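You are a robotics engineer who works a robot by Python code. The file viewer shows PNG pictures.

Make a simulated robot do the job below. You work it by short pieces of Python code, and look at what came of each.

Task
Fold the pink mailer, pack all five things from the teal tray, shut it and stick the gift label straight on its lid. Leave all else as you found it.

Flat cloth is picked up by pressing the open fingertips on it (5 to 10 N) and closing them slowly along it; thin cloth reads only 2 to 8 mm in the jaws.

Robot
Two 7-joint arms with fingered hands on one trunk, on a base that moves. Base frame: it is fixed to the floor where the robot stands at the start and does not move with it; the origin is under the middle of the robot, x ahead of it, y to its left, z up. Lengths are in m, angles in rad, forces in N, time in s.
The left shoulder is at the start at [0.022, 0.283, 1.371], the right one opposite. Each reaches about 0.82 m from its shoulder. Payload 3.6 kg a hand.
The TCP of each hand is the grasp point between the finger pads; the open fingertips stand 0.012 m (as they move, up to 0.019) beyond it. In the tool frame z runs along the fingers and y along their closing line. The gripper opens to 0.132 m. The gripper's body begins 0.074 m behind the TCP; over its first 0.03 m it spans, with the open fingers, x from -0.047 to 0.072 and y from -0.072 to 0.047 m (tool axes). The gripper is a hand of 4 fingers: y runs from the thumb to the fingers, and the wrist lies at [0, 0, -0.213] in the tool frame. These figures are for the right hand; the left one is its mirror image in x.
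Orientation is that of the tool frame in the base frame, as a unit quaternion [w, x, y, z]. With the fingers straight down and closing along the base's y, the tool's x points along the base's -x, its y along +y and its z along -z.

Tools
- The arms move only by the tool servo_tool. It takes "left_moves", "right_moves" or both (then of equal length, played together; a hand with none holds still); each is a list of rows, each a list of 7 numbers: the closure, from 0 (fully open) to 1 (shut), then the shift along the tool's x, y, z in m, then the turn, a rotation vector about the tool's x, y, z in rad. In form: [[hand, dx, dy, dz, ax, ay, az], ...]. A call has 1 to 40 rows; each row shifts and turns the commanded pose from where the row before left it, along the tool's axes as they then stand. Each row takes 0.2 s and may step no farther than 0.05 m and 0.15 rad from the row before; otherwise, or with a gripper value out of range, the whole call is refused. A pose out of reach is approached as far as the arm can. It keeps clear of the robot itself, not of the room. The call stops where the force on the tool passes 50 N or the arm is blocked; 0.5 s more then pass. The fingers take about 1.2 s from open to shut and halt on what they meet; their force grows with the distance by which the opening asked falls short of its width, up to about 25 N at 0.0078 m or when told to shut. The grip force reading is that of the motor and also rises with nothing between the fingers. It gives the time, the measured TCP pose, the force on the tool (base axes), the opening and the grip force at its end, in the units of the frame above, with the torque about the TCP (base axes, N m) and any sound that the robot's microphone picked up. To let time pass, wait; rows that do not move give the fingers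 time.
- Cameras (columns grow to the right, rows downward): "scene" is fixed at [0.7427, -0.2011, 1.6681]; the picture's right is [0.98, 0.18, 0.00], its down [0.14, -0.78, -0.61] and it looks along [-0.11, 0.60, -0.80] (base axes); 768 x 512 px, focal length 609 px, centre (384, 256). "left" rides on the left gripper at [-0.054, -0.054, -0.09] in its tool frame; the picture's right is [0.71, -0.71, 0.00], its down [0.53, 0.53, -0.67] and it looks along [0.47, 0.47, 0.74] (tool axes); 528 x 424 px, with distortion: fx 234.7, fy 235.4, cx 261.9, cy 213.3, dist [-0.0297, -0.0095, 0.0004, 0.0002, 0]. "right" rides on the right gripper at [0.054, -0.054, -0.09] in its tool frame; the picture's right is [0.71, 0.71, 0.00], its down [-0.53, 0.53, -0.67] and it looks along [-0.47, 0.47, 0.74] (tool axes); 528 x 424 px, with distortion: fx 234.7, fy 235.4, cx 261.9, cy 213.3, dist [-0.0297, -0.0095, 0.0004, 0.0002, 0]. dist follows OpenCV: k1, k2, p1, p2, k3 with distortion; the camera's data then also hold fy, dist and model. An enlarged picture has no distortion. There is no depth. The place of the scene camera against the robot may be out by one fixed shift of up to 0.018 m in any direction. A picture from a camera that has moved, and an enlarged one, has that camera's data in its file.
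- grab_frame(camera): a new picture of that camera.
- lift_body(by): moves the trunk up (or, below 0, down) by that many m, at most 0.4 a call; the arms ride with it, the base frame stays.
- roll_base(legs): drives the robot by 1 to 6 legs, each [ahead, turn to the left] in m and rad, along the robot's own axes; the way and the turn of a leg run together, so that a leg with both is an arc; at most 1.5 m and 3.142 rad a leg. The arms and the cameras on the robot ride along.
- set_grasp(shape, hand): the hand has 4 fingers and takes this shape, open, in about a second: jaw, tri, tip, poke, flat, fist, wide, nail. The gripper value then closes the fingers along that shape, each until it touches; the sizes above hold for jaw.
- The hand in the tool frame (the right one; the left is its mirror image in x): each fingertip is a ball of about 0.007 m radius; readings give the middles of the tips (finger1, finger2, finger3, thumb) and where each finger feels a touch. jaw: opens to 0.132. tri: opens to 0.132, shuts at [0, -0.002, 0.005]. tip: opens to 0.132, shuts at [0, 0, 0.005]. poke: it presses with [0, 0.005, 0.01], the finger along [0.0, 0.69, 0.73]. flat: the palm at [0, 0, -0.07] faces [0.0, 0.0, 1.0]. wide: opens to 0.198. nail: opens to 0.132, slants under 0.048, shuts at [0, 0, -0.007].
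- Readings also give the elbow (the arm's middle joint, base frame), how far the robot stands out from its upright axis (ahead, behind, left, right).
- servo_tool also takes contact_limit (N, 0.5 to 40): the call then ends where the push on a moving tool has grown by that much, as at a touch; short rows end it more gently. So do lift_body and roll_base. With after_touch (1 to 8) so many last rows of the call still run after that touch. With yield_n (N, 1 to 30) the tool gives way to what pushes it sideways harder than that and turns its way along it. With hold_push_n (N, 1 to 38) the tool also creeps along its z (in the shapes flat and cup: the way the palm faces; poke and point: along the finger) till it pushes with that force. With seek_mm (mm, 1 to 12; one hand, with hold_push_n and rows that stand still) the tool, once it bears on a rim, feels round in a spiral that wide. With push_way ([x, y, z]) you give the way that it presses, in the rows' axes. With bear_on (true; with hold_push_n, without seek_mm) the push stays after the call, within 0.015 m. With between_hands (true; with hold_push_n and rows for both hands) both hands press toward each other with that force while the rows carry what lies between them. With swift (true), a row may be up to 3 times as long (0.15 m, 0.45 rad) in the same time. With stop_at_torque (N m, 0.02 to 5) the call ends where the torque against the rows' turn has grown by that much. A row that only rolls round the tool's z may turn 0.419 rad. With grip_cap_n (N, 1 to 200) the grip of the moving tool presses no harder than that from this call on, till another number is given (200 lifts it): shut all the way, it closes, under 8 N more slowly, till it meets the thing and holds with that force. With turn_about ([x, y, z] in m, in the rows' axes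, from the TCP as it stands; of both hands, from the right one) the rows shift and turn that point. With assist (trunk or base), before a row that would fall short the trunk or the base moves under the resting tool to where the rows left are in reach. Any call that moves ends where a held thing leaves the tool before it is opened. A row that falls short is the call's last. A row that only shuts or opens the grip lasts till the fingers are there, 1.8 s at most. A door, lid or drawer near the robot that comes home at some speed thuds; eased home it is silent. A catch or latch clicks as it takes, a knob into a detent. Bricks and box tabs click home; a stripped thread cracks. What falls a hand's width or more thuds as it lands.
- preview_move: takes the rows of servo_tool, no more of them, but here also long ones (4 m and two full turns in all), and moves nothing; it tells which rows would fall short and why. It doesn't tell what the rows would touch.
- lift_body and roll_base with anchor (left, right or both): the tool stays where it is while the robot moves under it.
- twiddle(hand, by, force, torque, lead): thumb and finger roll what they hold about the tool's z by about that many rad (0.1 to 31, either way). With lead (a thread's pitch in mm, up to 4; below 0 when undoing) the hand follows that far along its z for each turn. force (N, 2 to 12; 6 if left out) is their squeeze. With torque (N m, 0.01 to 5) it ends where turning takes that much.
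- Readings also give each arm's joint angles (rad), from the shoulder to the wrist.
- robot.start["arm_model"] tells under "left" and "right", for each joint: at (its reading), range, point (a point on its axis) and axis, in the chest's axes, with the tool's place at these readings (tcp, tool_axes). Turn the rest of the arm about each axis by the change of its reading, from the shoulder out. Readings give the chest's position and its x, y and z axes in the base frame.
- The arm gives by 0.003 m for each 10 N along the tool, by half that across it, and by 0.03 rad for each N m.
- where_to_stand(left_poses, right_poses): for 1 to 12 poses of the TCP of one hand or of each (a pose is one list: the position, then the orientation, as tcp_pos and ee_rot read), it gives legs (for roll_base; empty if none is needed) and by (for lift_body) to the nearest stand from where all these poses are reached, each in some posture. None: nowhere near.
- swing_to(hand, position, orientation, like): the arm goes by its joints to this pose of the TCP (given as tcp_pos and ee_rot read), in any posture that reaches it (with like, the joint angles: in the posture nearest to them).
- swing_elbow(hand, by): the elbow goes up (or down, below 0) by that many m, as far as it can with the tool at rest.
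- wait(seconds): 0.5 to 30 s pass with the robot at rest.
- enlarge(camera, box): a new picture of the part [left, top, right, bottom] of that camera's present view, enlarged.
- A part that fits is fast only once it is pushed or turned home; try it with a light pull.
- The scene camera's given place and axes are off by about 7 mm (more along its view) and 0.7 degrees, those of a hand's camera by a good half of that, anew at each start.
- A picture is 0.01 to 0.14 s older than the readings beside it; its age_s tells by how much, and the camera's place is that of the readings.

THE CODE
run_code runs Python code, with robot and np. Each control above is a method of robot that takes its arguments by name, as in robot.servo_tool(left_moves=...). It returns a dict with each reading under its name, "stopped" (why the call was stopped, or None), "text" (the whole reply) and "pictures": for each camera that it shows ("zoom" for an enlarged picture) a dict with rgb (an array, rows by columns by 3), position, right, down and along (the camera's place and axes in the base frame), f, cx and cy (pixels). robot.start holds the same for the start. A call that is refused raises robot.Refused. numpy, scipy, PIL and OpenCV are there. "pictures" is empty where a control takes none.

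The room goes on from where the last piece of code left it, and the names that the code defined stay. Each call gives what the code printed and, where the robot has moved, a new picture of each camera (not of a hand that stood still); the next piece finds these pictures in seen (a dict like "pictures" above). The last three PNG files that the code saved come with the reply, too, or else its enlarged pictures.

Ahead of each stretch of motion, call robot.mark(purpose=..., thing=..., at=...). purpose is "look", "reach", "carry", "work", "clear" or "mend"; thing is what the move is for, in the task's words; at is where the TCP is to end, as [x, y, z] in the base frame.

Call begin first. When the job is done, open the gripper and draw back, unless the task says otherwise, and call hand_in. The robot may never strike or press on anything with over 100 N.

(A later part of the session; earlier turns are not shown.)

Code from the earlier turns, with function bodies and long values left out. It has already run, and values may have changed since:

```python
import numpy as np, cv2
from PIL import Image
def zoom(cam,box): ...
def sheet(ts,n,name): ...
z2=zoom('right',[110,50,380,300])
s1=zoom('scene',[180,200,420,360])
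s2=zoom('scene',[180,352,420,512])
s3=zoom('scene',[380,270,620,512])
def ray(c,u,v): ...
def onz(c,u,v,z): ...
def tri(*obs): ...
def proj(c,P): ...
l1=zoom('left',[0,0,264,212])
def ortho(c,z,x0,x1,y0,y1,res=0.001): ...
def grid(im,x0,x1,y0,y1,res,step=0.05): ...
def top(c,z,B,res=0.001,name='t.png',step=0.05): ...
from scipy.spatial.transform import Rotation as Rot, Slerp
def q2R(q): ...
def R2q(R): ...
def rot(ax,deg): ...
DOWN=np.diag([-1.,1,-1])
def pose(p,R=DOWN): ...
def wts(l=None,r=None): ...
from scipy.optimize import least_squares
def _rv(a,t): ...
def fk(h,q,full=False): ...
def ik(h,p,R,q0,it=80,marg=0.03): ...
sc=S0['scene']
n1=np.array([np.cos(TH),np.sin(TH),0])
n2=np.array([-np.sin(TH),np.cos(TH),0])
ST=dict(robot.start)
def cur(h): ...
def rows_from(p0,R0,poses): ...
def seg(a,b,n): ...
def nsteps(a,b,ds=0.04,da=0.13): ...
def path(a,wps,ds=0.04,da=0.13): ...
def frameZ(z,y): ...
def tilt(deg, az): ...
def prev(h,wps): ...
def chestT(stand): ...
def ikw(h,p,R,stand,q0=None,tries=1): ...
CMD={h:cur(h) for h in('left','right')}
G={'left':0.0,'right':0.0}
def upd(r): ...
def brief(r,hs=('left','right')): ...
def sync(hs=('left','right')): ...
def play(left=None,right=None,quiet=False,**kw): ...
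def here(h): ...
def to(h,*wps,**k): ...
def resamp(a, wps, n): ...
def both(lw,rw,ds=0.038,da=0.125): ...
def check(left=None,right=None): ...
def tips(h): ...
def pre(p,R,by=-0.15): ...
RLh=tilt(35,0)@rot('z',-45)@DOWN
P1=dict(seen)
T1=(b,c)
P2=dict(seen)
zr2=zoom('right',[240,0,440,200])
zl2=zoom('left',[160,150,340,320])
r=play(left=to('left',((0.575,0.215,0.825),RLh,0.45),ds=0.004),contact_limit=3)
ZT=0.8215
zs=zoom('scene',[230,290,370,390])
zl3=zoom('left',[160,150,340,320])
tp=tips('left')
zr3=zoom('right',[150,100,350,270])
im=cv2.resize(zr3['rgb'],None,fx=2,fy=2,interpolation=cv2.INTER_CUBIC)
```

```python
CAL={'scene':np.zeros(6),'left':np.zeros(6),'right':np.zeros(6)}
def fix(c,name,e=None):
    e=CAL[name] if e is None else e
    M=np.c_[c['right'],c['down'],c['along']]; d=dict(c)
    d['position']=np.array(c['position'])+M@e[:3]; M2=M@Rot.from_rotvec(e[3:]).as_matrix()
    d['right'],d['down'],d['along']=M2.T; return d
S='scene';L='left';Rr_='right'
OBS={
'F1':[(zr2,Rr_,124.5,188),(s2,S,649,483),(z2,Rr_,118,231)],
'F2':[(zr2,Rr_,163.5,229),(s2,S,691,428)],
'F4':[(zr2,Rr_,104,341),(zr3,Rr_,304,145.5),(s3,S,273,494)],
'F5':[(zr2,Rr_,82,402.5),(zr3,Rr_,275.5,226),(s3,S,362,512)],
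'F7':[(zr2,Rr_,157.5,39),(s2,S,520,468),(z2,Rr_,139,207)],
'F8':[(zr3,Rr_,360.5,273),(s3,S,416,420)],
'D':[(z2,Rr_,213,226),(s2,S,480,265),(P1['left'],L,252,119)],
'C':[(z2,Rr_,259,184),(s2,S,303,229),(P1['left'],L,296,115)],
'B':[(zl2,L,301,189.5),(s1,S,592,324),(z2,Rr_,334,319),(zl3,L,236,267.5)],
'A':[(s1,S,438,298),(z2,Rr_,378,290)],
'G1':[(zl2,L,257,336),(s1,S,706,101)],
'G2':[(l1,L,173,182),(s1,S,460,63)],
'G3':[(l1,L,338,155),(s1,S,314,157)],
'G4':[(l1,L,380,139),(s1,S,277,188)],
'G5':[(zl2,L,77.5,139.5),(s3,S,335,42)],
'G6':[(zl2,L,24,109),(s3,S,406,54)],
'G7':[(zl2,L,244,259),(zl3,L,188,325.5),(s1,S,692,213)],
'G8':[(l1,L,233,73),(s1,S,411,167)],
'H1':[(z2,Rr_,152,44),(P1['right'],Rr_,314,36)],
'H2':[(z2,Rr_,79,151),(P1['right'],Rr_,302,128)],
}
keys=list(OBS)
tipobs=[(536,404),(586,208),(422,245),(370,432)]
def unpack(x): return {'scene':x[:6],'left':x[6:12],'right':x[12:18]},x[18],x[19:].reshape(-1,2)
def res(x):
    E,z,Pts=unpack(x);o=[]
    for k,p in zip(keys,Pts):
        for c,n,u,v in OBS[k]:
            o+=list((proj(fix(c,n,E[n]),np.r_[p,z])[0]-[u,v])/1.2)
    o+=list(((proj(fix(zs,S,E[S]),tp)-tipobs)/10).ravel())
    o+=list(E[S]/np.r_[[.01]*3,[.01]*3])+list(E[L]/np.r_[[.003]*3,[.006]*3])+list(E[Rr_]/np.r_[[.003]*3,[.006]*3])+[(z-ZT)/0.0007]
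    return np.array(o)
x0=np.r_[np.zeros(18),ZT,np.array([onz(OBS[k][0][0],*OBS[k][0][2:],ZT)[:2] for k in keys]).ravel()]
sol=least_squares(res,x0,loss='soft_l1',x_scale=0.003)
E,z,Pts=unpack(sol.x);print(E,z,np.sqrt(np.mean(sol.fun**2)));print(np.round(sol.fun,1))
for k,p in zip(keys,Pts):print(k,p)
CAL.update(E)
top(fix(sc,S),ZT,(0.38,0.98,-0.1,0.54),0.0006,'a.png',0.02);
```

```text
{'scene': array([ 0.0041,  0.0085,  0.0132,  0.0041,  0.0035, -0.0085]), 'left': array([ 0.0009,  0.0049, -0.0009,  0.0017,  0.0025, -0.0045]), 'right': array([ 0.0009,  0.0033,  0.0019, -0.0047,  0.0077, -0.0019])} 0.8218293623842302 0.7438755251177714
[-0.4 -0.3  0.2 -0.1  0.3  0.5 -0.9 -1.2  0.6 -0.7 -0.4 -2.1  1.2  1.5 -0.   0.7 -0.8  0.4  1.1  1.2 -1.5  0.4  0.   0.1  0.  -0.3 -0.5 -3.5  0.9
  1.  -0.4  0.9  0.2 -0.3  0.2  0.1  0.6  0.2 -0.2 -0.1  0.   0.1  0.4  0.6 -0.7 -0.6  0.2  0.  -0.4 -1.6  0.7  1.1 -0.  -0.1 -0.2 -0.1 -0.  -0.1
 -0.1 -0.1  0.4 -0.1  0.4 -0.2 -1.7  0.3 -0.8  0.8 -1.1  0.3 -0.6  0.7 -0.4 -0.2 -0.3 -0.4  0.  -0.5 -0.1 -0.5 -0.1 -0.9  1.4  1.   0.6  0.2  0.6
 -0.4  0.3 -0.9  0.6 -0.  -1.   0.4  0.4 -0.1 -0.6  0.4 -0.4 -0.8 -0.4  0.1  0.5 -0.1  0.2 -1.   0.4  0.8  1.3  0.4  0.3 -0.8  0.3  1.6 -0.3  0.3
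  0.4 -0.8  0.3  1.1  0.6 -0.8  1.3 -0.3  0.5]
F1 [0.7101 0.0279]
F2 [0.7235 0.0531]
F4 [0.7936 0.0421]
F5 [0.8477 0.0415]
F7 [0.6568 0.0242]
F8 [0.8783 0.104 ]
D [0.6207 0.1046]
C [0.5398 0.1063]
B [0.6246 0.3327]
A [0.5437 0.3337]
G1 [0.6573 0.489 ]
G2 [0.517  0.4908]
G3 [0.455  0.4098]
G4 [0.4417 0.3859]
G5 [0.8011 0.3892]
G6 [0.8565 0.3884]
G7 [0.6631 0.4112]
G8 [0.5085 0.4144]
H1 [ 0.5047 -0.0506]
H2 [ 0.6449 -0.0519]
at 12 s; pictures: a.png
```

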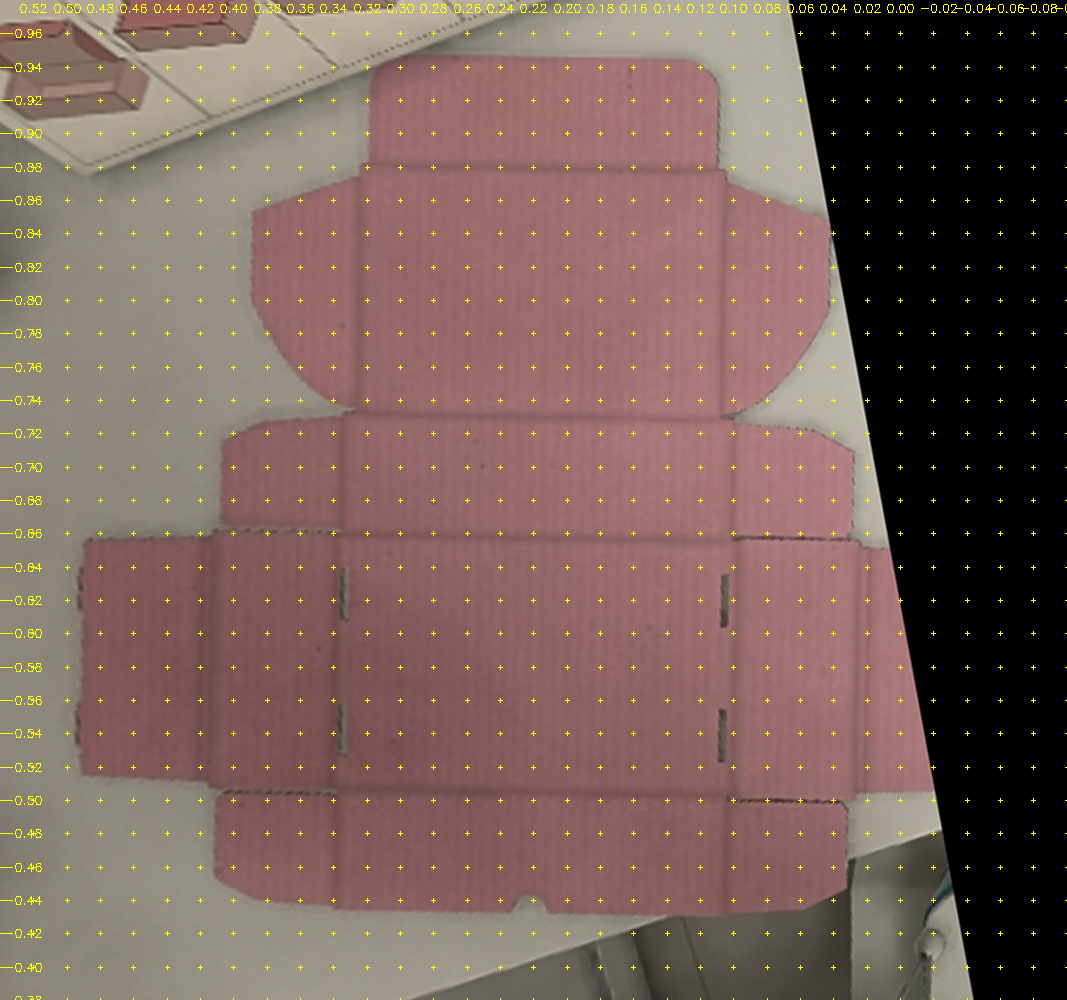

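```python
BOX=dict(c=np.array([0.5822,0.2193,ZT]),yaw=-1.0)
def BR(): return rot('z',BOX['yaw'])
def B2W(p): return BOX['c']+np.array(p,float)@BR().T
def W2B(p): return (np.array(p,float)-BOX['c'])@BR()
def orthoB(c,z,x0,x1,y0,y1,res):
    xs=np.arange(x1,x0,-res); ys=np.arange(y1,y0,-res)
    X,Y=np.meshgrid(xs,ys,indexing='ij')
    P=B2W(np.c_[X.ravel(),Y.ravel(),np.full(X.size,z)])
    uv=proj(c,P).astype(np.float32)
    Q=P-c['position'];bad=(Q@c['along'])<0.45*np.linalg.norm(Q,axis=1);uv[bad]=-10
    return cv2.remap(c['rgb'],uv[:,0].reshape(X.shape),uv[:,1].reshape(X.shape),cv2.INTER_CUBIC),xs,ys
from scipy.signal import find_peaks
from scipy.ndimage import gaussian_filter1d as gf
def prof(c,axis,lo,hi,a,b):
    if axis=='x': im,xs,ys=orthoB(c,0,lo,hi,a,b,0.0003); g=im[:,:,0].astype(float).mean(1);t=xs
    else: im,xs,ys=orthoB(c,0,a,b,lo,hi,0.0003); g=im[:,:,0].astype(float).mean(0);t=ys
    d=gf(g,12)-gf(g,2);pk,_=find_peaks(d,height=1.0);return [(round(t[i],4),round(d[i],1)) for i in pk]
f=lambda c:fix(c,S)
print('x s1',prof(f(s1),'x',-0.16,0.12,0.04,0.09))
print('x s2',prof(f(s2),'x',-0.16,0.16,-0.1,-0.05))
print('x s3',prof(f(s3),'x',0.05,0.38,-0.08,0.0))
print('y s1',prof(f(s1),'y',0.08,0.29,-0.015,0.015))
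print('y s1 front',prof(f(s1),'y',0.08,0.21,-0.13,-0.09))
print('y s2',prof(f(s2),'y',-0.21,-0.08,-0.015,0.015))
print('y s2 front',prof(f(s2),'y',-0.21,-0.08,-0.13,-0.09))
print('y s3 back',prof(f(s3),'y',-0.2,0.2,0.1,0.13))
print('y s3 lid',prof(f(s3),'y',-0.19,0.19,0.22,0.26))
for k,p in zip(keys,Pts):print(k,W2B(np.r_[p,ZT])[:2])
for c,pts in((s1,[(408,297),(410,290),(468,299),(467,306),(239,258),(168,433),(490,64),(533,68)]),(s2,[(70,192),(267,227),(271,218),(339,232),(336,240)]),(s3,[(522,300),(437,130),(437,137),(500,428)])):
    print([W2B(onz(f(c),u,v,ZT))[:2] for u,v in pts])
print([W2B(onz(fix(zr2,Rr_),u/2,v/2,ZT))[:2] for u,v in[(490,532),(440,535),(370,560),(300,607),(250,647),(208,682)]])
```

```text
x s1 [(np.float64(0.0759), np.float64(6.5)), (np.float64(-0.0768), np.float64(6.1)), (np.float64(-0.1509), np.float64(4.7))]
x s2 [(np.float64(0.1486), np.float64(7.6)), (np.float64(0.076), np.float64(7.3)), (np.float64(-0.077), np.float64(7.0)), (np.float64(-0.0878), np.float64(1.2)), (np.float64(-0.1508), np.float64(3.1))]
x s3 [(np.float64(0.3656), np.float64(16.4)), (np.float64(0.2972), np.float64(8.1)), (np.float64(0.1487), np.float64(7.5)), (np.float64(0.0758), np.float64(7.4))]
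y s1 [(np.float64(0.2729), np.float64(3.7)), (np.float64(0.2711), np.float64(5.0)), (np.float64(0.2447), np.float64(1.2)), (np.float64(0.2219), np.float64(1.6)), (np.float64(0.2), np.float64(5.5)), (np.float64(0.1934), np.float64(4.6)), (np.float64(0.1733), np.float64(1.2)), (np.float64(0.1649), np.float64(1.3)), (np.float64(0.1421), np.float64(1.0)), (np.float64(0.1202), np.float64(6.6)), (np.float64(0.095), np.float64(1.3))]
y s1 front [(np.float64(0.1896), np.float64(6.3)), (np.float64(0.1368), np.float64(1.2)), (np.float64(0.1167), np.float64(5.6)), (np.float64(0.0978), np.float64(1.0)), (np.float64(0.0903), np.float64(1.1))]
y s2 [(np.float64(-0.0887), np.float64(1.7)), (np.float64(-0.0956), np.float64(1.0)), (np.float64(-0.1037), np.float64(1.9)), (np.float64(-0.1202), np.float64(6.9)), (np.float64(-0.14), np.float64(1.7)), (np.float64(-0.1475), np.float64(1.5)), (np.float64(-0.1625), np.float64(1.2)), (np.float64(-0.1715), np.float64(1.3)), (np.float64(-0.1781), np.float64(1.3)), (np.float64(-0.1934), np.float64(9.4)), (np.float64(-0.2), np.float64(5.9))]
y s2 front [(np.float64(-0.0932), np.float64(1.5)), (np.float64(-0.1169), np.float64(6.2)), (np.float64(-0.1295), np.float64(1.2)), (np.float64(-0.137), np.float64(1.4)), (np.float64(-0.1595), np.float64(1.5)), (np.float64(-0.1673), np.float64(1.0)), (np.float64(-0.1757), np.float64(1.2)), (np.float64(-0.1907), np.float64(21.4))]
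y s3 back [(np.float64(0.1982), np.float64(26.9)), (np.float64(0.1766), np.float64(1.3)), (np.float64(0.1691), np.float64(1.4)), (np.float64(0.1616), np.float64(1.0)), (np.float64(0.1544), np.float64(1.2)), (np.float64(0.1466), np.float64(1.3)), (np.float64(0.1175), np.float64(7.0)), (np.float64(0.1037), np.float64(1.4)), (np.float64(0.0956), np.float64(1.1)), (np.float64(0.08), np.float64(1.2)), (np.float64(0.0647), np.float64(1.4)), (np.float64(0.0575), np.float64(1.4)), (np.float64(0.0422), np.float64(1.8)), (np.float64(0.0338), np.float64(1.7)), (np.float64(0.0266), np.float64(1.4)), (np.float64(0.0197), np.float64(1.4)), (np.float64(0.0116), np.float64(1.1)), (np.float64(0.0041), np.float64(1.3)), (np.float64(-0.004), np.float64(1.3)), (np.float64(-0.0193), np.float64(1.1)), (np.float64(-0.0265), np.float64(1.5)), (np.float64(-0.0334), np.float64(1.4)), (np.float64(-0.0493), np.float64(1.4)), (np.float64(-0.0646), np.float64(1.2)), (np.float64(-0.0802), np.float64(1.4)), (np.float64(-0.0883), np.float64(1.1)), (np.float64(-0.0955), np.float64(1.2)), (np.float64(-0.1024), np.float64(1.0)), (np.float64(-0.1171), np.float64(8.5)), (np.float64(-0.1318), np.float64(1.6)), (np.float64(-0.1393), np.float64(1.0)), (np.float64(-0.1543), np.float64(1.2)), (np.float64(-0.1627), np.float64(1.1)), (np.float64(-0.1705), np.float64(1.5)), (np.float64(-0.1783), np.float64(1.6)), (np.float64(-0.1894), np.float64(21.7))]
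y s3 lid [(np.float64(0.1759), np.float64(5.3)), (np.float64(0.1735), np.float64(6.2)), (np.float64(0.1585), np.float64(1.1)), (np.float64(0.1513), np.float64(1.3)), (np.float64(0.1438), np.float64(1.1)), (np.float64(0.1357), np.float64(1.4)), (np.float64(0.1285), np.float64(1.1)), (np.float64(0.109), np.float64(6.1)), (np.float64(0.0901), np.float64(1.4)), (np.float64(0.082), np.float64(1.7)), (np.float64(0.0736), np.float64(1.8)), (np.float64(0.0586), np.float64(1.1)), (np.float64(0.0514), np.float64(1.2)), (np.float64(0.0436), np.float64(1.2)), (np.float64(0.0277), np.float64(1.0)), (np.float64(0.0133), np.float64(1.2)), (np.float64(0.0055), np.float64(1.6)), (np.float64(-0.0026), np.float64(1.4)), (np.float64(-0.0176), np.float64(1.2)), (np.float64(-0.0248), np.float64(1.1)), (np.float64(-0.0329), np.float64(1.3)), (np.float64(-0.0632), np.float64(1.1)), (np.float64(-0.0791), np.float64(1.2)), (np.float64(-0.0854), np.float64(1.0)), (np.float64(-0.1094), np.float64(8.8)), (np.float64(-0.1235), np.float64(1.1)), (np.float64(-0.1388), np.float64(1.7)), (np.float64(-0.146), np.float64(1.4)), (np.float64(-0.1538), np.float64(1.2)), (np.float64(-0.1613), np.float64(1.2)), (np.float64(-0.173), np.float64(6.7)), (np.float64(-0.1823), np.float64(21.8))]
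F1 [ 0.1313 -0.1891]
F2 [ 0.1442 -0.1637]
F4 [ 0.2145 -0.1735]
F5 [ 0.2685 -0.1731]
F7 [ 0.078  -0.1938]
F8 [ 0.2981 -0.1101]
D [ 0.0405 -0.114 ]
C [-0.0404 -0.1138]
B [0.0404 0.1141]
A [-0.0405  0.1138]
G1 [0.0703 0.271 ]
G2 [-0.07    0.2703]
G3 [-0.1305  0.1883]
G4 [-0.1434  0.1641]
G5 [0.2159 0.1737]
G6 [0.2713 0.1738]
G7 [0.0775 0.1933]
G8 [-0.0771  0.1938]
H1 [-0.0728 -0.2712]
H2 [ 0.0674 -0.2701]
[array([-0.0557,  0.1115]), array([-0.0559,  0.1159]), array([-0.0253,  0.1165]), array([-0.0247,  0.1122]), array([-0.1484,  0.1173]), array([-0.1485,  0.0107]), array([-0.0535,  0.2732]), array([-0.0292,  0.2752])]
[array([-0.1479, -0.1178]), array([-0.0564, -0.1158]), array([-0.056 , -0.1115]), array([-0.0245, -0.1116]), array([-0.0247, -0.1154])]
[array([ 0.3637, -0.0129]), array([0.2991, 0.1099]), array([0.2994, 0.1039]), array([ 0.3515, -0.1035])]
[array([ 0.1529, -0.1094]), array([ 0.1569, -0.1232]), array([ 0.1681, -0.1396]), array([ 0.1862, -0.1538]), array([ 0.2019, -0.1638]), array([ 0.2164, -0.1726])]
at 12 s; pictures: none, as the robot has not moved
```

```python
def onplane(c,u,v,p0,n):
    o,d=ray(c,u,v); return o+d*((np.array(p0)-o)@n)/(d@n)
p,R=cur('right'); c=fix(zr3,Rr_)
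for nm,u,v,x in(('dip',178,172,0.0075),('tipend',400,375,0),('tipback',400,262,0),('pad',325,426,0),('padbase',158,352,0),('backbase',245,165,0)):
    print(nm,R.T@(onplane(c,u/2,v/2,p+R[:,0]*x,R[:,0])-p))
print(R.T@(onplane(fix(P2['right'],Rr_),113,141,p+R[:,0]*0.009,R[:,0])-p))
tc=fix(T1[1],Rr_); tl=fix(T1[0],L)
print('tray NL',tri((tc,343,45),(tl,392,222)))
for u,v in((88,130),(343,45),(238,390)): q=onz(tc,u,v,0.835);print(q,q@n1,q@n2)
for u,v in((400,410),(490,845)): q=onz(c,u/2,v/2,0.835);print(q,q@n1,q@n2)
print('jar top',tri((tc,305,150),(tl,288,200),(c,110,252)))
```

```text
dip [ 0.0075 -0.0478 -0.0096]
tipend [ 0.     -0.0225 -0.0003]
tipback [-0.     -0.0252  0.0178]
pad [ 0.     -0.0282 -0.0141]
padbase [-0.     -0.0421 -0.0189]
backbase [-0.     -0.0427  0.0126]
[ 0.009  -0.0571 -0.0366]
tray NL (array([ 0.7834, -0.017 ,  0.833 ]), [0.0007, 0.0007])
[ 0.8302 -0.1697  0.835 ] 0.7463957720245539 -0.4010544218100548
[ 0.7806 -0.0183  0.835 ] 0.7424240230104749 -0.24189057436611616
[ 1.216  -0.0559  0.835 ] 1.14867027319609 -0.4029609219416489
[ 0.8269 -0.0044  0.835 ] 0.7907860598388926 -0.24178936727227113
[1.0449 0.0646 0.835 ] 1.0194277749084801 -0.23839782580608906
jar top (array([ 0.834 , -0.0428,  0.8654]), [0.0009, 0.0008, 0.0011])
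at 12 s; pictures: none, as the robot has not moved
```

```python
ZTAB=ZT-0.003
def hold(h,n,rows=4,way=(0,0,-1),**k):
    R=CMD[h][1]
    r=upd(robot.servo_tool(**{h+'_moves':[[G[h],0,0,0,0,0,0]]*rows},hold_push_n=n,bear_on=True,push_way=[float(x) for x in R.T@np.array(way,float)],**k))
    CMD[h]=cur(h); brief(r,(h,)); return r
def tcp_for(pt,R,off): return np.array(pt,float)-R@np.array(off,float)
def azv(a): return np.array([np.cos(np.radians(a)),np.sin(np.radians(a)),0])
AZ=72
RN=rot(azv(AZ),1.0)@tilt(12,AZ)@rot('z',AZ-90)@DOWN
print('finger1/3 dz',RN@np.array([0.095,0,0]))
EDGE=B2W([0.195,-0.1597,0]);TH0=np.array(ST['right_fingertips'][3])
th=EDGE-0.015*azv(AZ);th[2]=ZTAB+0.009
p1=tcp_for(th+[0,0,0.016],RN,TH0);print(p1)
m=to('right',(p1+[0,0,0.03],RN,0.7),(p1,RN,0.7))
if check(right=m):
    robot.mark(purpose='work',thing='pink mailer',at=[float(x) for x in cur('left')[0]])
    hold('left',12,rows=5)
    robot.mark(purpose='reach',thing='pink mailer lid',at=[float(x) for x in p1-[0,0,0.016]])
    play(right=m,quiet=True)
    r=play(right=to('right',(p1-[0,0,0.024],RN,0.7),ds=0.003),contact_limit=2.5)
    print(tips('right'))
    a=zoom('right',[120,60,360,290])
```

```text
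finger1/3 dz [-0.0903  0.0294  0.0017]
[0.7784 0.0683 0.8439]
PREVIEW: every row is in reach
t 12.9 stopped: None
left p [0.5756, 0.2135, 0.8532] F [-2.0, 0.1, 12.7] T [-0.14, 0.32, 0.06] gap 0.0712 ff 0.0 q [0.253, 0.175, -0.632, 1.969, 0.024, -1.491, 1.258] elbow [0.2182 0.3454 0.9269] v=0.268
  > left_touch: [-, -, [0.0424, -0.0037, 0.0137], [0.0041, -0.0444, 0.0112]]
  > left joints allow a turn about the tool's z of: [6.283, -0.873]
t 17.1 stopped: stopped in row 8 (right hand): the force on the tool changed by as much as was asked; the commanded pose now lies on the row's line, as far along as the tool got
left p [0.5761, 0.2144, 0.8523] F [1.2, 0.8, 12.0] T [-0.03, 0.25, 0.0] gap 0.0728 ff 0.0 q [0.255, 0.175, -0.634, 1.97, 0.021, -1.491, 1.258] elbow [0.2163 0.3443 0.9232] v=0.268
right p [0.7816, 0.0688, 0.8254] F [-1.1, -1.0, 1.0] T [-0.04, 0.03, 0.05] gap 0.0388 ff 0.1 q [1.045, 0.258, -0.841, 0.789, 1.021, -1.276, -0.393] elbow [ 0.5713 -0.1784  1.0841] v=-0.335
  > left_touch: [-, -, [0.0437, -0.0041, 0.013], [0.0033, -0.046, 0.0132]]
  > right_touch: [-, -, -, [-0.0015, -0.0282, -0.0007]]
  > right joints allow a turn about the tool's z of: [3.665, -2.618]
  > stopped in row 8 (right hand): the force on the tool changed by as much as was asked; the commanded pose now lies on the row's line, as far along as the tool got
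[[0.6912 0.0975 0.8354]
 [0.7896 0.092  0.8375]
 [0.8717 0.0375 0.831 ]
 [0.7739 0.0432 0.8273]]
at 17 s; pictures: scene, right, 073_zoom.png
```

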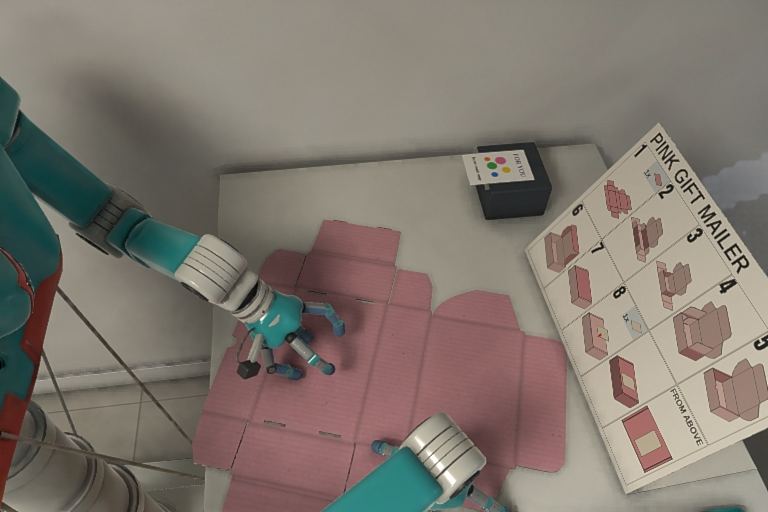

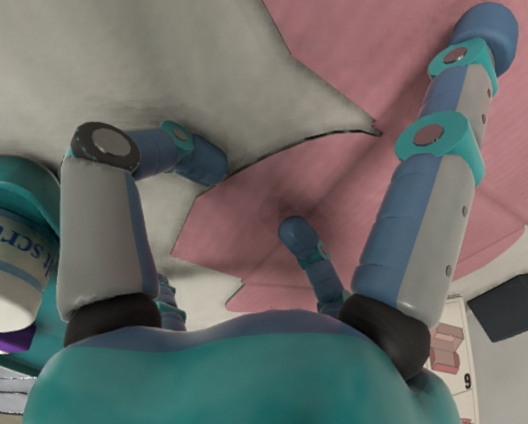

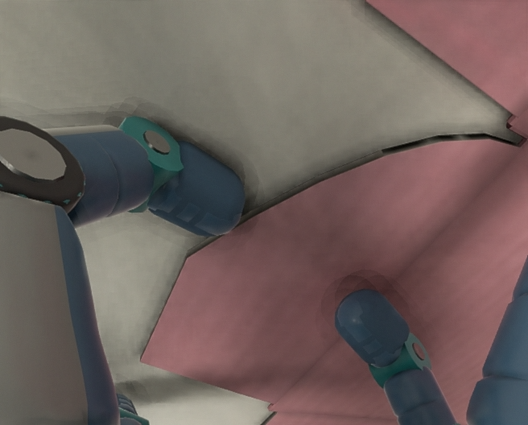

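```python
p,R=CMD['right']
robot.mark(purpose='work',thing='pink mailer lid',at=[float(x) for x in p+0.018*azv(66)])
r=play(right=to('right',(p+0.018*azv(66),R,0.7),ds=0.002),contact_limit=4)
print(tips('right'))
a=zoom('right',[150,100,330,250])
```

```text
t 18.9 stopped: stopped in row 7 (right hand): the force on the tool changed by as much as was asked; the commanded pose now lies on the row's line, as far along as the tool got
left p [0.5758, 0.2141, 0.8527] F [0.4, 1.1, 12.8] T [-0.01, 0.25, 0.0] gap 0.0732 ff 0.0 q [0.255, 0.175, -0.634, 1.97, 0.019, -1.491, 1.258] elbow [0.2163 0.3443 0.9232] v=0.268
right p [0.7838, 0.0747, 0.8274] F [-1.6, -2.2, 2.8] T [-0.1, 0.04, -0.02] gap 0.039 ff 0.1 q [1.075, 0.223, -0.838, 0.717, 1.025, -1.267, -0.415] elbow [ 0.5681 -0.1633  1.0873] v=-0.320
  > left_touch: [-, -, [0.0445, -0.0041, 0.0127], [0.0043, -0.0458, 0.0127]]
  > right_touch: [-, -, -, [-0.0019, -0.026, 0.0001]]
  > right joints allow a turn about the tool's z of: [3.665, -2.618]
  > stopped in row 7 (right hand): the force on the tool changed by as much as was asked; the commanded pose now lies on the row's line, as far along as the tool got
[[0.6934 0.1034 0.8375]
 [0.7919 0.0979 0.8394]
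 [0.874  0.0435 0.8328]
 [0.7747 0.0486 0.8278]]
at 19 s; pictures: scene, right, 076_zoom.png
```

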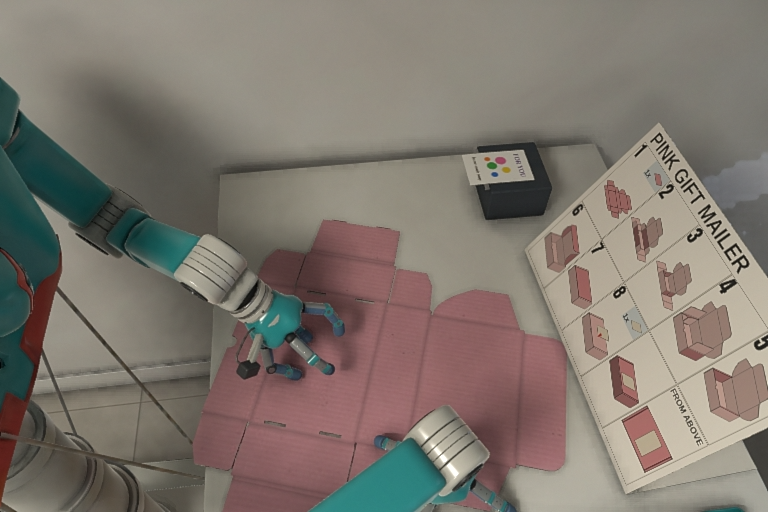

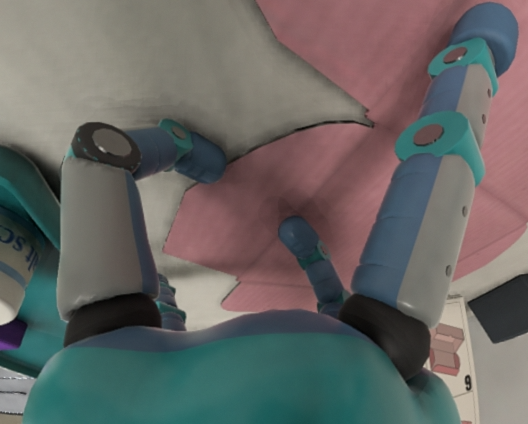

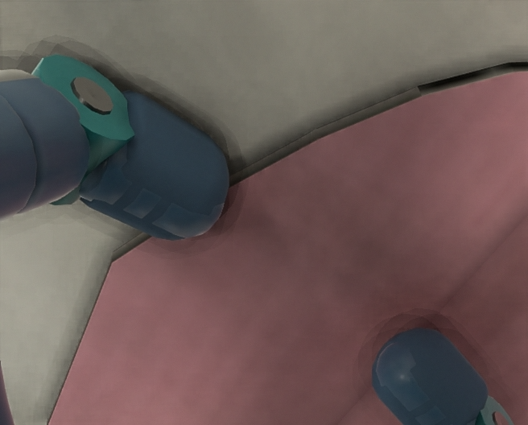

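```python
p,R=CMD['right']
dz=[0,0,0,0.001,0.001,0.001,0.001,0.002,0.002,0.002]
m=[(p+[0,0,z],R,0.7) for z in np.cumsum(dz)]
robot.mark(purpose='work',thing='pink mailer lid',at=[float(x) for x in m[-1][0]])
way=azv(60)+[0,0,-0.0]
r=play(right=m,hold_push_n=5,push_way=[float(x) for x in R.T@way])
print(tips('right'),r['right_fingertips'])
a=zoom('right',[150,100,330,250])
```

```text
t 21.4 stopped: None
left p [0.5758, 0.2141, 0.8527] F [-0.1, 1.0, 13.0] T [-0.01, 0.27, 0.02] gap 0.0731 ff 0.0 q [0.255, 0.175, -0.634, 1.97, 0.019, -1.494, 1.26] elbow [0.2163 0.3443 0.9232] v=0.268
right p [0.7856, 0.0795, 0.8343] F [0.2, 1.0, 0.7] T [0.02, 0.01, 0.0] gap 0.0382 ff 0.2 q [1.086, 0.225, -0.831, 0.723, 1.026, -1.279, -0.41] elbow [ 0.5735 -0.164   1.0912] v=-0.322
  > left_touch: [-, -, [0.0434, -0.0034, 0.0129], [0.0039, -0.0459, 0.012]]
  > right joints allow a turn about the tool's z of: [3.665, -2.618]
[[0.6952 0.108  0.8444]
 [0.7936 0.1027 0.8464]
 [0.8758 0.0484 0.8397]
 [0.7787 0.0561 0.837 ]] [[0.095, 0.0008, -0.0084], [-0.0002, 0.0265, -0.0069], [-0.0953, -0.0001, -0.0073], [-0.0006, -0.0233, -0.0076]]
at 21 s; pictures: scene, right, 079_zoom.png
```

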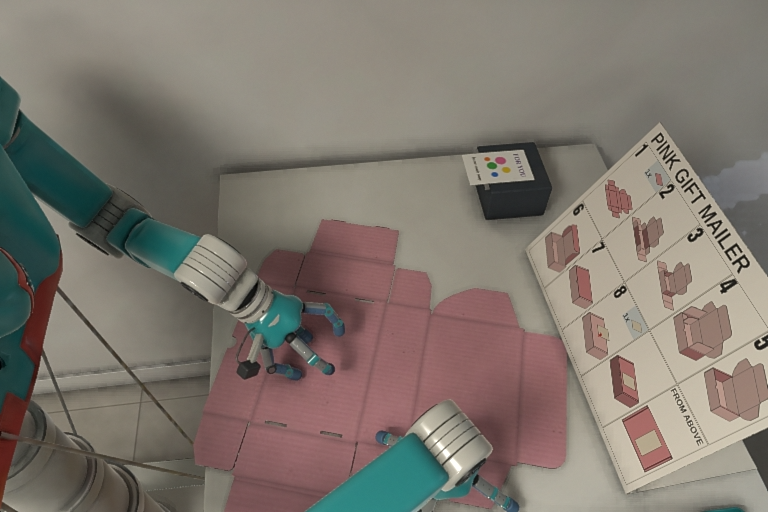

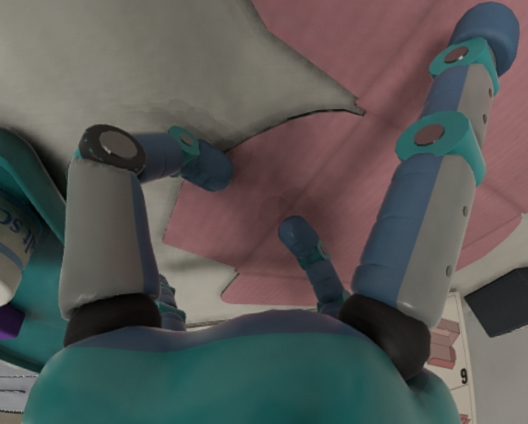

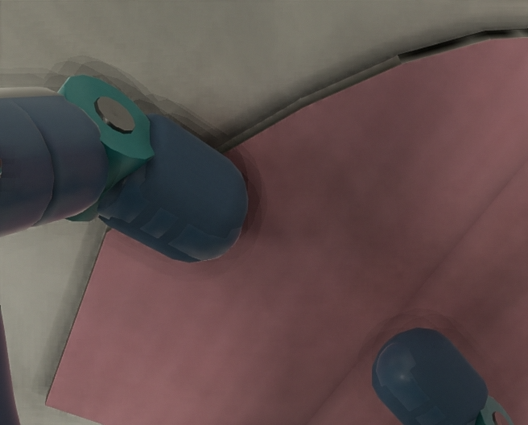

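```python
sync(('right',))
p,R=CMD['right']
RS=tilt(45,75)@rot('z',75-90)@DOWN
pr=np.array([0.725,0.015,0.92])
m=to('right',(p+[-0.005,-0.005,0.035],R,0.6),(pr,RS,0.0))
if check(right=m):
    robot.mark(purpose='clear',thing='pink mailer lid',at=[float(x) for x in pr])
    play(right=m,quiet=True)
    r=upd(robot.set_grasp(shape='poke',hand='right')); brief(r); print(r['right_fingertips'])
    a=zoom('scene',[300,352,540,512])
    b=robot.grab_frame(camera='right')['pictures']['right'];Image.fromarray(b['rgb']).save('b.png');Image.fromarray(a['rgb']).save('a.png')
```

```text
PREVIEW: every row is in reach
t 24.7 stopped: None
left p [0.5757, 0.2139, 0.8524] F [0.4, 0.7, 11.6] T [-0.11, 0.25, -0.03] gap 0.0723 ff 0.0 q [0.255, 0.175, -0.632, 1.97, 0.023, -1.491, 1.258] elbow [0.2139 0.3435 0.9249] v=0.268
right p [0.7239, 0.0124, 0.9194] F [0.2, -0.3, -0.1] T [0.01, 0.01, -0.02] gap 0.0 ff 0.1 q [0.564, 0.674, -0.557, 1.737, 1.121, -1.051, -0.333] elbow [ 0.5148 -0.3642  1.0233] v=-0.497
  > left_touch: [-, -, [0.0444, -0.0041, 0.0128], [0.0046, -0.0465, 0.0117]]
[[0.0178, 0.0, -0.0258], [-0.0005, 0.0179, -0.024], [-0.0182, -0.0003, -0.0262], [0.0, 0.0025, 0.0045]]
at 25 s; pictures: scene, right, b.png, a.png
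```

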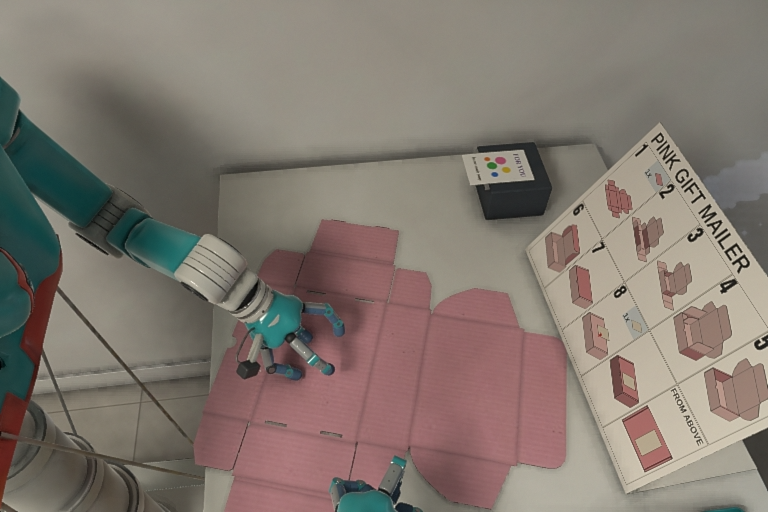

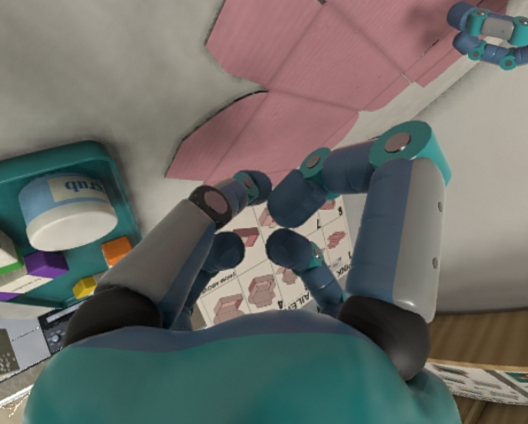

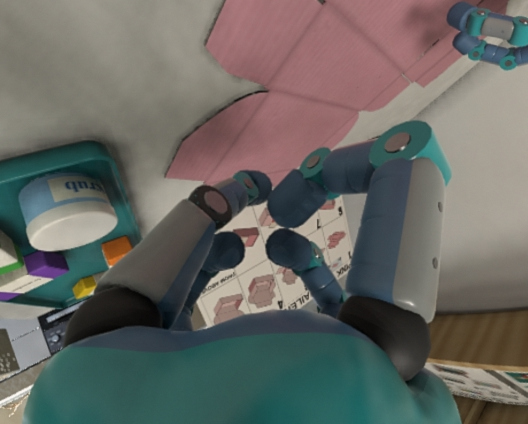

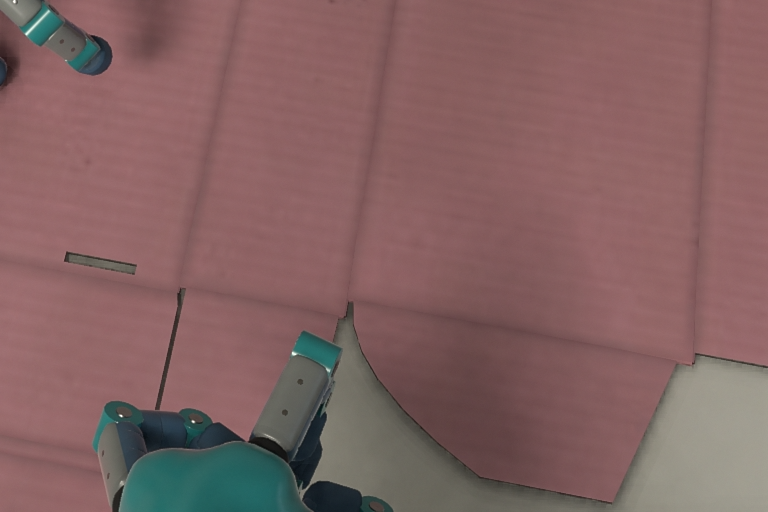

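```python
sync()
p,R=CMD['left']
m=to('left',(p-0.045*n1+0.004*n2,R,G['left']),ds=0.008)
robot.mark(purpose='work',thing='pink mailer',at=[float(x) for x in m[-1][0]])
if check(left=m):
    r=play(left=m,hold_push_n=10,push_way=[float(x) for x in R.T@np.array([0,0,-1.])])
    print(tips('left'))
g=robot.grab_frame(camera='scene')['pictures']['scene']
zz=zoom('scene',[150,200,570,512])
top(fix(zz,S),ZT,(0.33,0.93,-0.1,0.54),0.0006,'a.png',0.02);
```

```text
PREVIEW: every row is in reach
t 26.4 stopped: None
left p [0.534, 0.2067, 0.8529] F [4.5, 1.2, 13.4] T [-0.03, 0.08, 0.0] gap 0.0711 ff 0.1 q [0.147, 0.195, -0.688, 2.101, -0.047, -1.517, 1.276] elbow [0.1806 0.3435 0.9163] v=0.277
right p [0.7239, 0.0135, 0.9199] F [0.6, 0.0, 0.2] T [0.04, 0.01, 0.02] gap 0.0 ff 0.0 q [0.562, 0.675, -0.557, 1.738, 1.121, -1.051, -0.333] elbow [ 0.5148 -0.3642  1.0233] v=-0.497
  > left_touch: [-, -, [0.0421, -0.0038, 0.0129], [0.0041, -0.0444, 0.012]]
  > left joints allow a turn about the tool's z of: [6.109, -1.047]
[[0.5611 0.1765 0.8661]
 [0.5614 0.2373 0.8665]
 [0.5133 0.236  0.8316]
 [0.5134 0.1778 0.8322]]
at 26 s; pictures: scene, left, a.png
```

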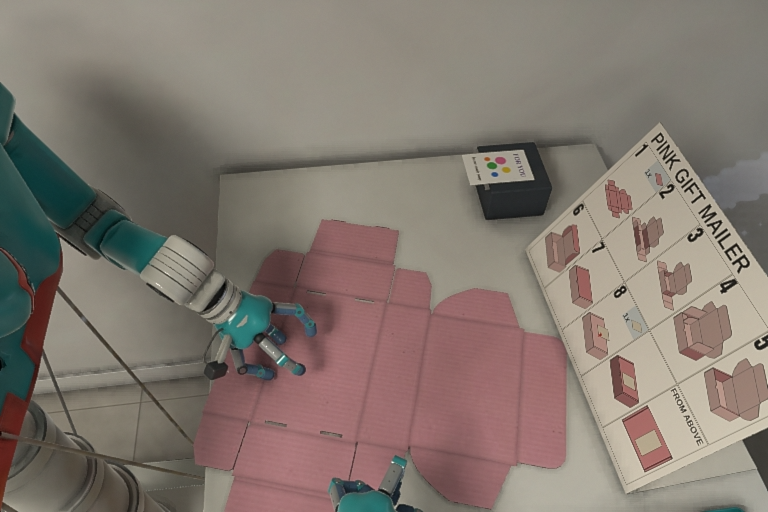

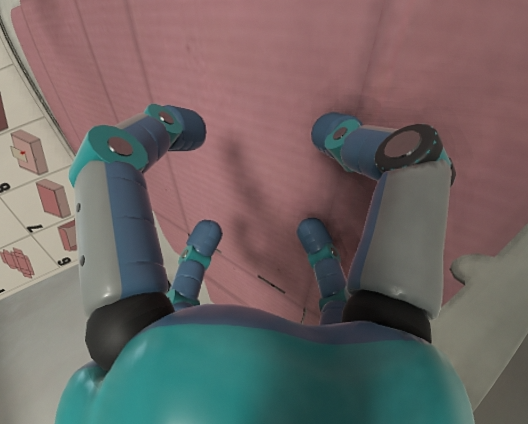

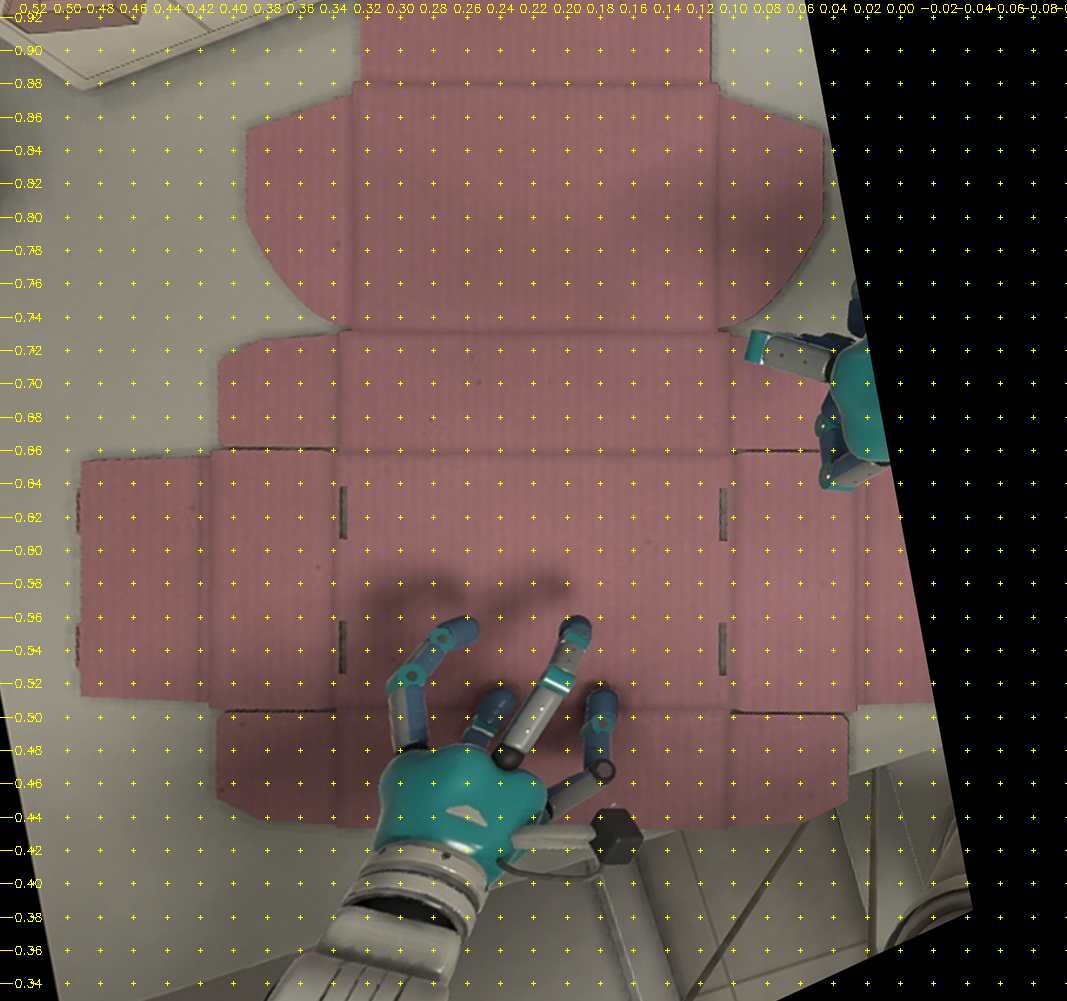

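```python
sA=onz(fix(zz,S),*proj(fix(zz,S),[0.541,0.334,ZT])[0],ZT)
BOX.update(c=np.array([0.5815,0.2205,ZT]),yaw=0.0)
sync()
p,R=CMD['left']
RLp=tilt(25,15)@rot('z',15-90)@DOWN
gL=0.25; offL=np.array([0,-(0.073-0.066*gL),0.005])
th=B2W([0.072+0.016,0.228,0]);th[2]=ZTAB+0.010
p1=tcp_for(th+[0,0,0.014],RLp,offL)
m=to('left',(p+[0.005,0.005,0.025],R,0.45),(p1+[-0.02,-0.03,0.02],RLp,gL),(p1,RLp,gL))
print(p1,ikw('left',p1,RLp,(0.19,0.007,16.5,1.219)))
if check(left=m):
    robot.mark(purpose='reach',thing='pink mailer',at=[float(x) for x in p1-[0,0,0.014]])
    play(left=m,quiet=True)
    r=play(left=to('left',(p1-[0,0,0.022],RLp,gL),ds=0.003),contact_limit=2.5)
    print(tips('left'))
```

```text
[0.7169 0.4612 0.8709] (array([ 0.7873,  0.4837, -0.4708,  1.1445,  0.5889, -1.2921,  0.385 ]), np.float64(7.08077637396662e-05), array([0.3411, 0.4501, 1.0484]))
PREVIEW: every row is in reach
t 30.3 stopped: stopped in row 4 (left hand): the force on the tool changed by as much as was asked; the commanded pose now lies on the row's line, as far along as the tool got
left p [0.7142, 0.4595, 0.8563] F [-0.3, 0.4, 0.0] T [-0.01, 0.02, 0.01] gap 0.0974 ff 0.0 q [0.775, 0.449, -0.431, 1.127, 0.539, -1.292, 0.354] elbow [0.3371 0.4429 1.0375] v=0.327
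right p [0.7241, 0.0137, 0.9197] F [-0.6, 0.2, -0.2] T [-0.03, 0.02, 0.0] gap 0.0 ff 0.0 q [0.562, 0.675, -0.557, 1.738, 1.121, -1.051, -0.333] elbow [ 0.5148 -0.3642  1.0233] v=-0.497
  > left_touch: [-, -, -, [-0.0028, -0.0607, 0.0119]]
  > left joints allow a turn about the tool's z of: [3.665, -3.316]
  > stopped in row 4 (left hand): the force on the tool changed by as much as was asked; the commanded pose now lies on the row's line, as far along as the tool got
[[0.7307 0.4058 0.8513]
 [0.7657 0.4727 0.8752]
 [0.7023 0.5143 0.8518]
 [0.6675 0.447  0.8285]]
at 30 s; pictures: scene, left
```

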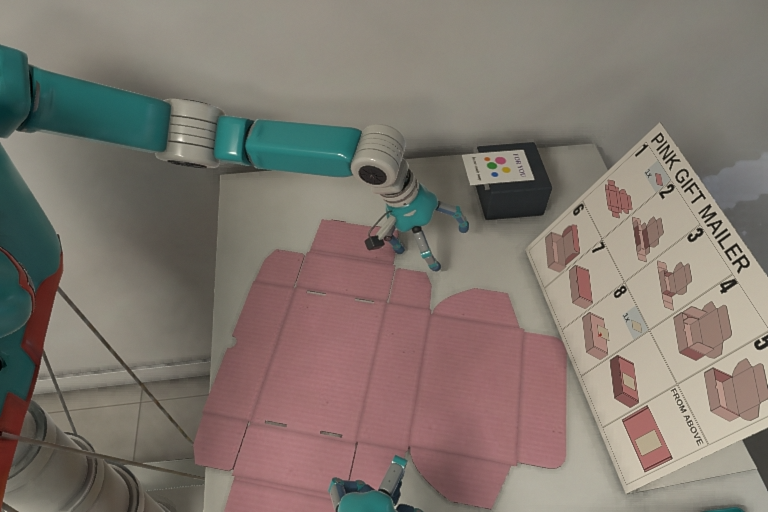

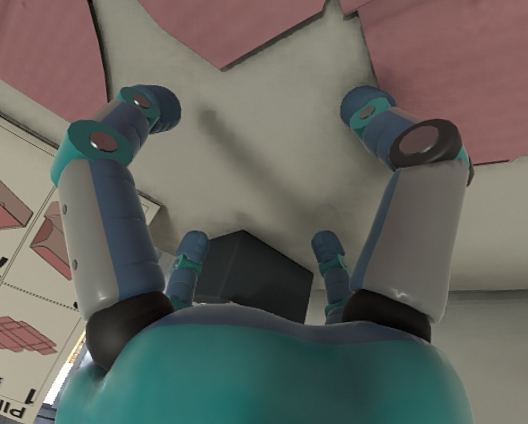

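```python
ZTAB=0.8192
p,R=CMD['left']
m=to('left',(p+0.065*azv(186),RLp,gL),ds=0.008)
robot.mark(purpose='work',thing='pink mailer',at=[float(x) for x in m[-1][0]])
r=play(left=m,hold_push_n=2,push_way=[float(x) for x in R.T@np.array([0,0,-1.])])
print(tips('left'))
zz=zoom('scene',[130,200,570,512])
top(fix(zz,S),ZT,(0.33,0.93,-0.1,0.54),0.0006,'a.png',0.02);
```

```text
t 32.5 stopped: None
left p [0.6494, 0.4535, 0.8551] F [1.1, -0.5, 3.3] T [-0.05, 0.12, 0.01] gap 0.0984 ff 0.1 q [0.574, 0.538, -0.403, 1.491, 0.527, -1.403, 0.452] elbow [0.2786 0.4656 1.0067] v=0.366
right p [0.724, 0.0136, 0.9198] F [0.8, 0.4, -0.4] T [0.01, 0.02, 0.0] gap 0.0 ff 0.0 q [0.562, 0.675, -0.557, 1.738, 1.121, -1.051, -0.333] elbow [ 0.5148 -0.3642  1.0233] v=-0.497
  > left_touch: [-, -, -, [-0.0002, -0.0611, 0.0108]]
  > left joints allow a turn about the tool's z of: [4.014, -3.316]
[[0.6666 0.3999 0.8504]
 [0.7006 0.4674 0.8742]
 [0.6369 0.5081 0.8503]
 [0.603  0.4403 0.8271]]
at 32 s; pictures: scene, left, a.png
```

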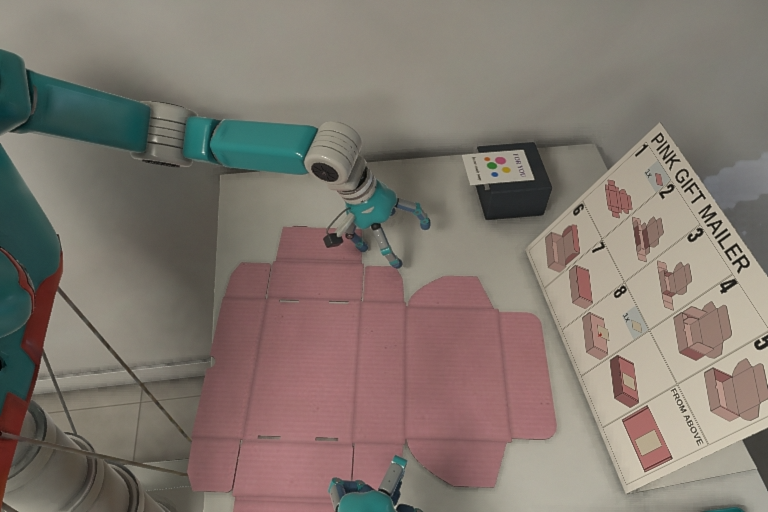

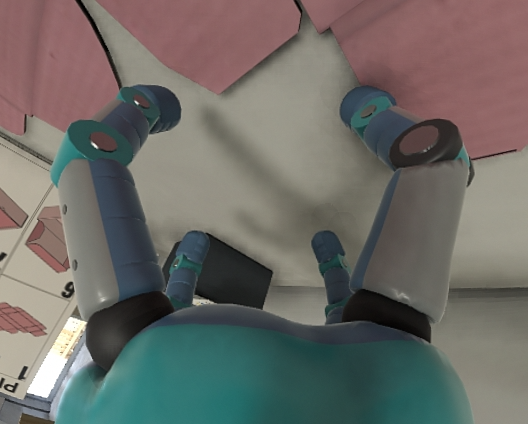

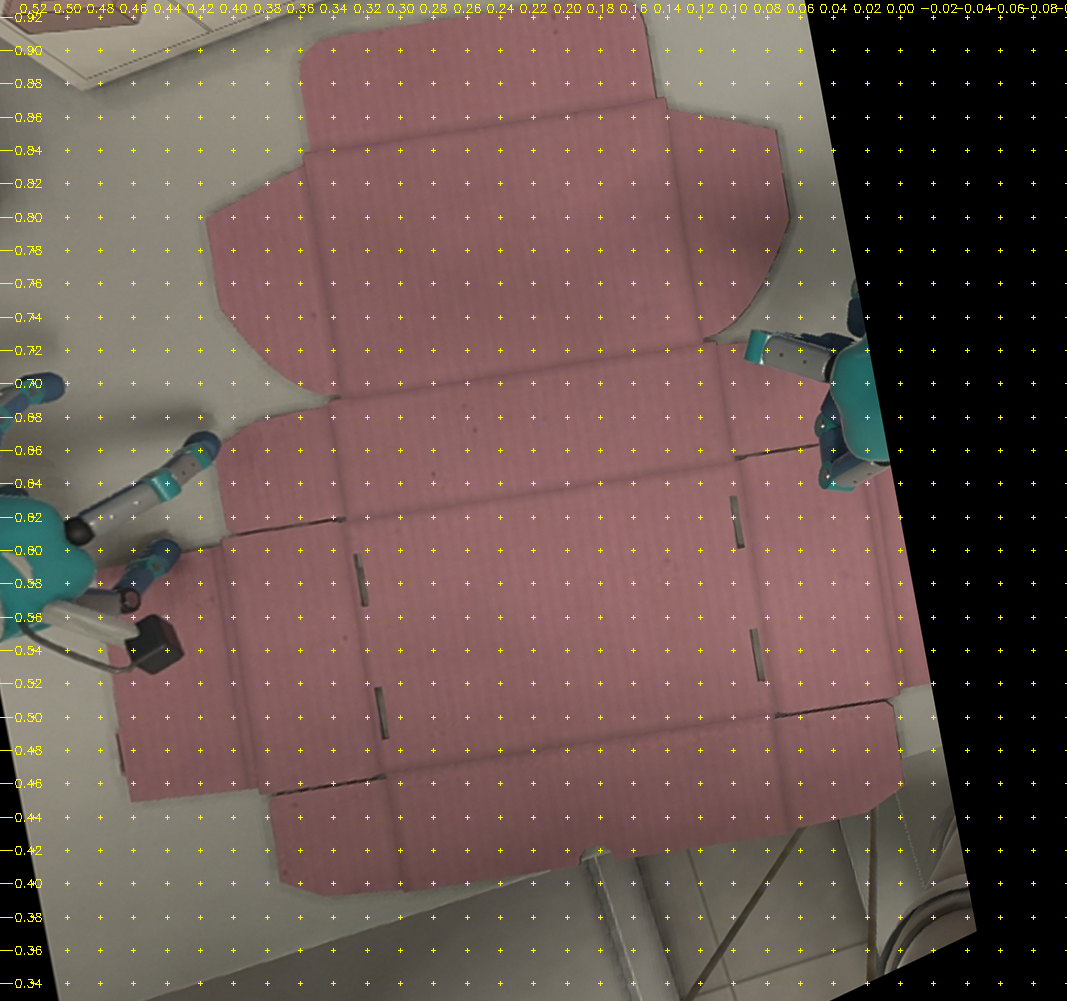

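```python
p,R=CMD['left']
m=to('left',(p+0.055*azv(197),RLp,gL),ds=0.008)
robot.mark(purpose='work',thing='pink mailer',at=[float(x) for x in m[-1][0]])
r=play(left=m,hold_push_n=2,push_way=[float(x) for x in R.T@np.array([0,0,-1.])])
zz=zoom('scene',[130,200,570,512])
top(fix(zz,S),ZT,(0.33,0.93,-0.1,0.54),0.0006,'a.png',0.02);
```

```text
t 34.4 stopped: None
left p [0.596, 0.4373, 0.8554] F [1.0, 0.3, 2.8] T [0.0, 0.07, -0.01] gap 0.0981 ff 0.1 q [0.426, 0.588, -0.391, 1.744, 0.51, -1.475, 0.517] elbow [0.2328 0.4724 0.9917] v=0.386
right p [0.7241, 0.0136, 0.9198] F [-0.3, -0.2, 1.0] T [0.02, 0.01, 0.02] gap 0.0 ff 0.3 q [0.562, 0.675, -0.557, 1.738, 1.121, -1.051, -0.333] elbow [ 0.5148 -0.3642  1.0233] v=-0.497
  > left_touch: [-, -, -, [-0.0002, -0.0623, 0.0108]]
  > left joints allow a turn about the tool's z of: [5.061, -2.793]
at 34 s; pictures: scene, left, a.png
```

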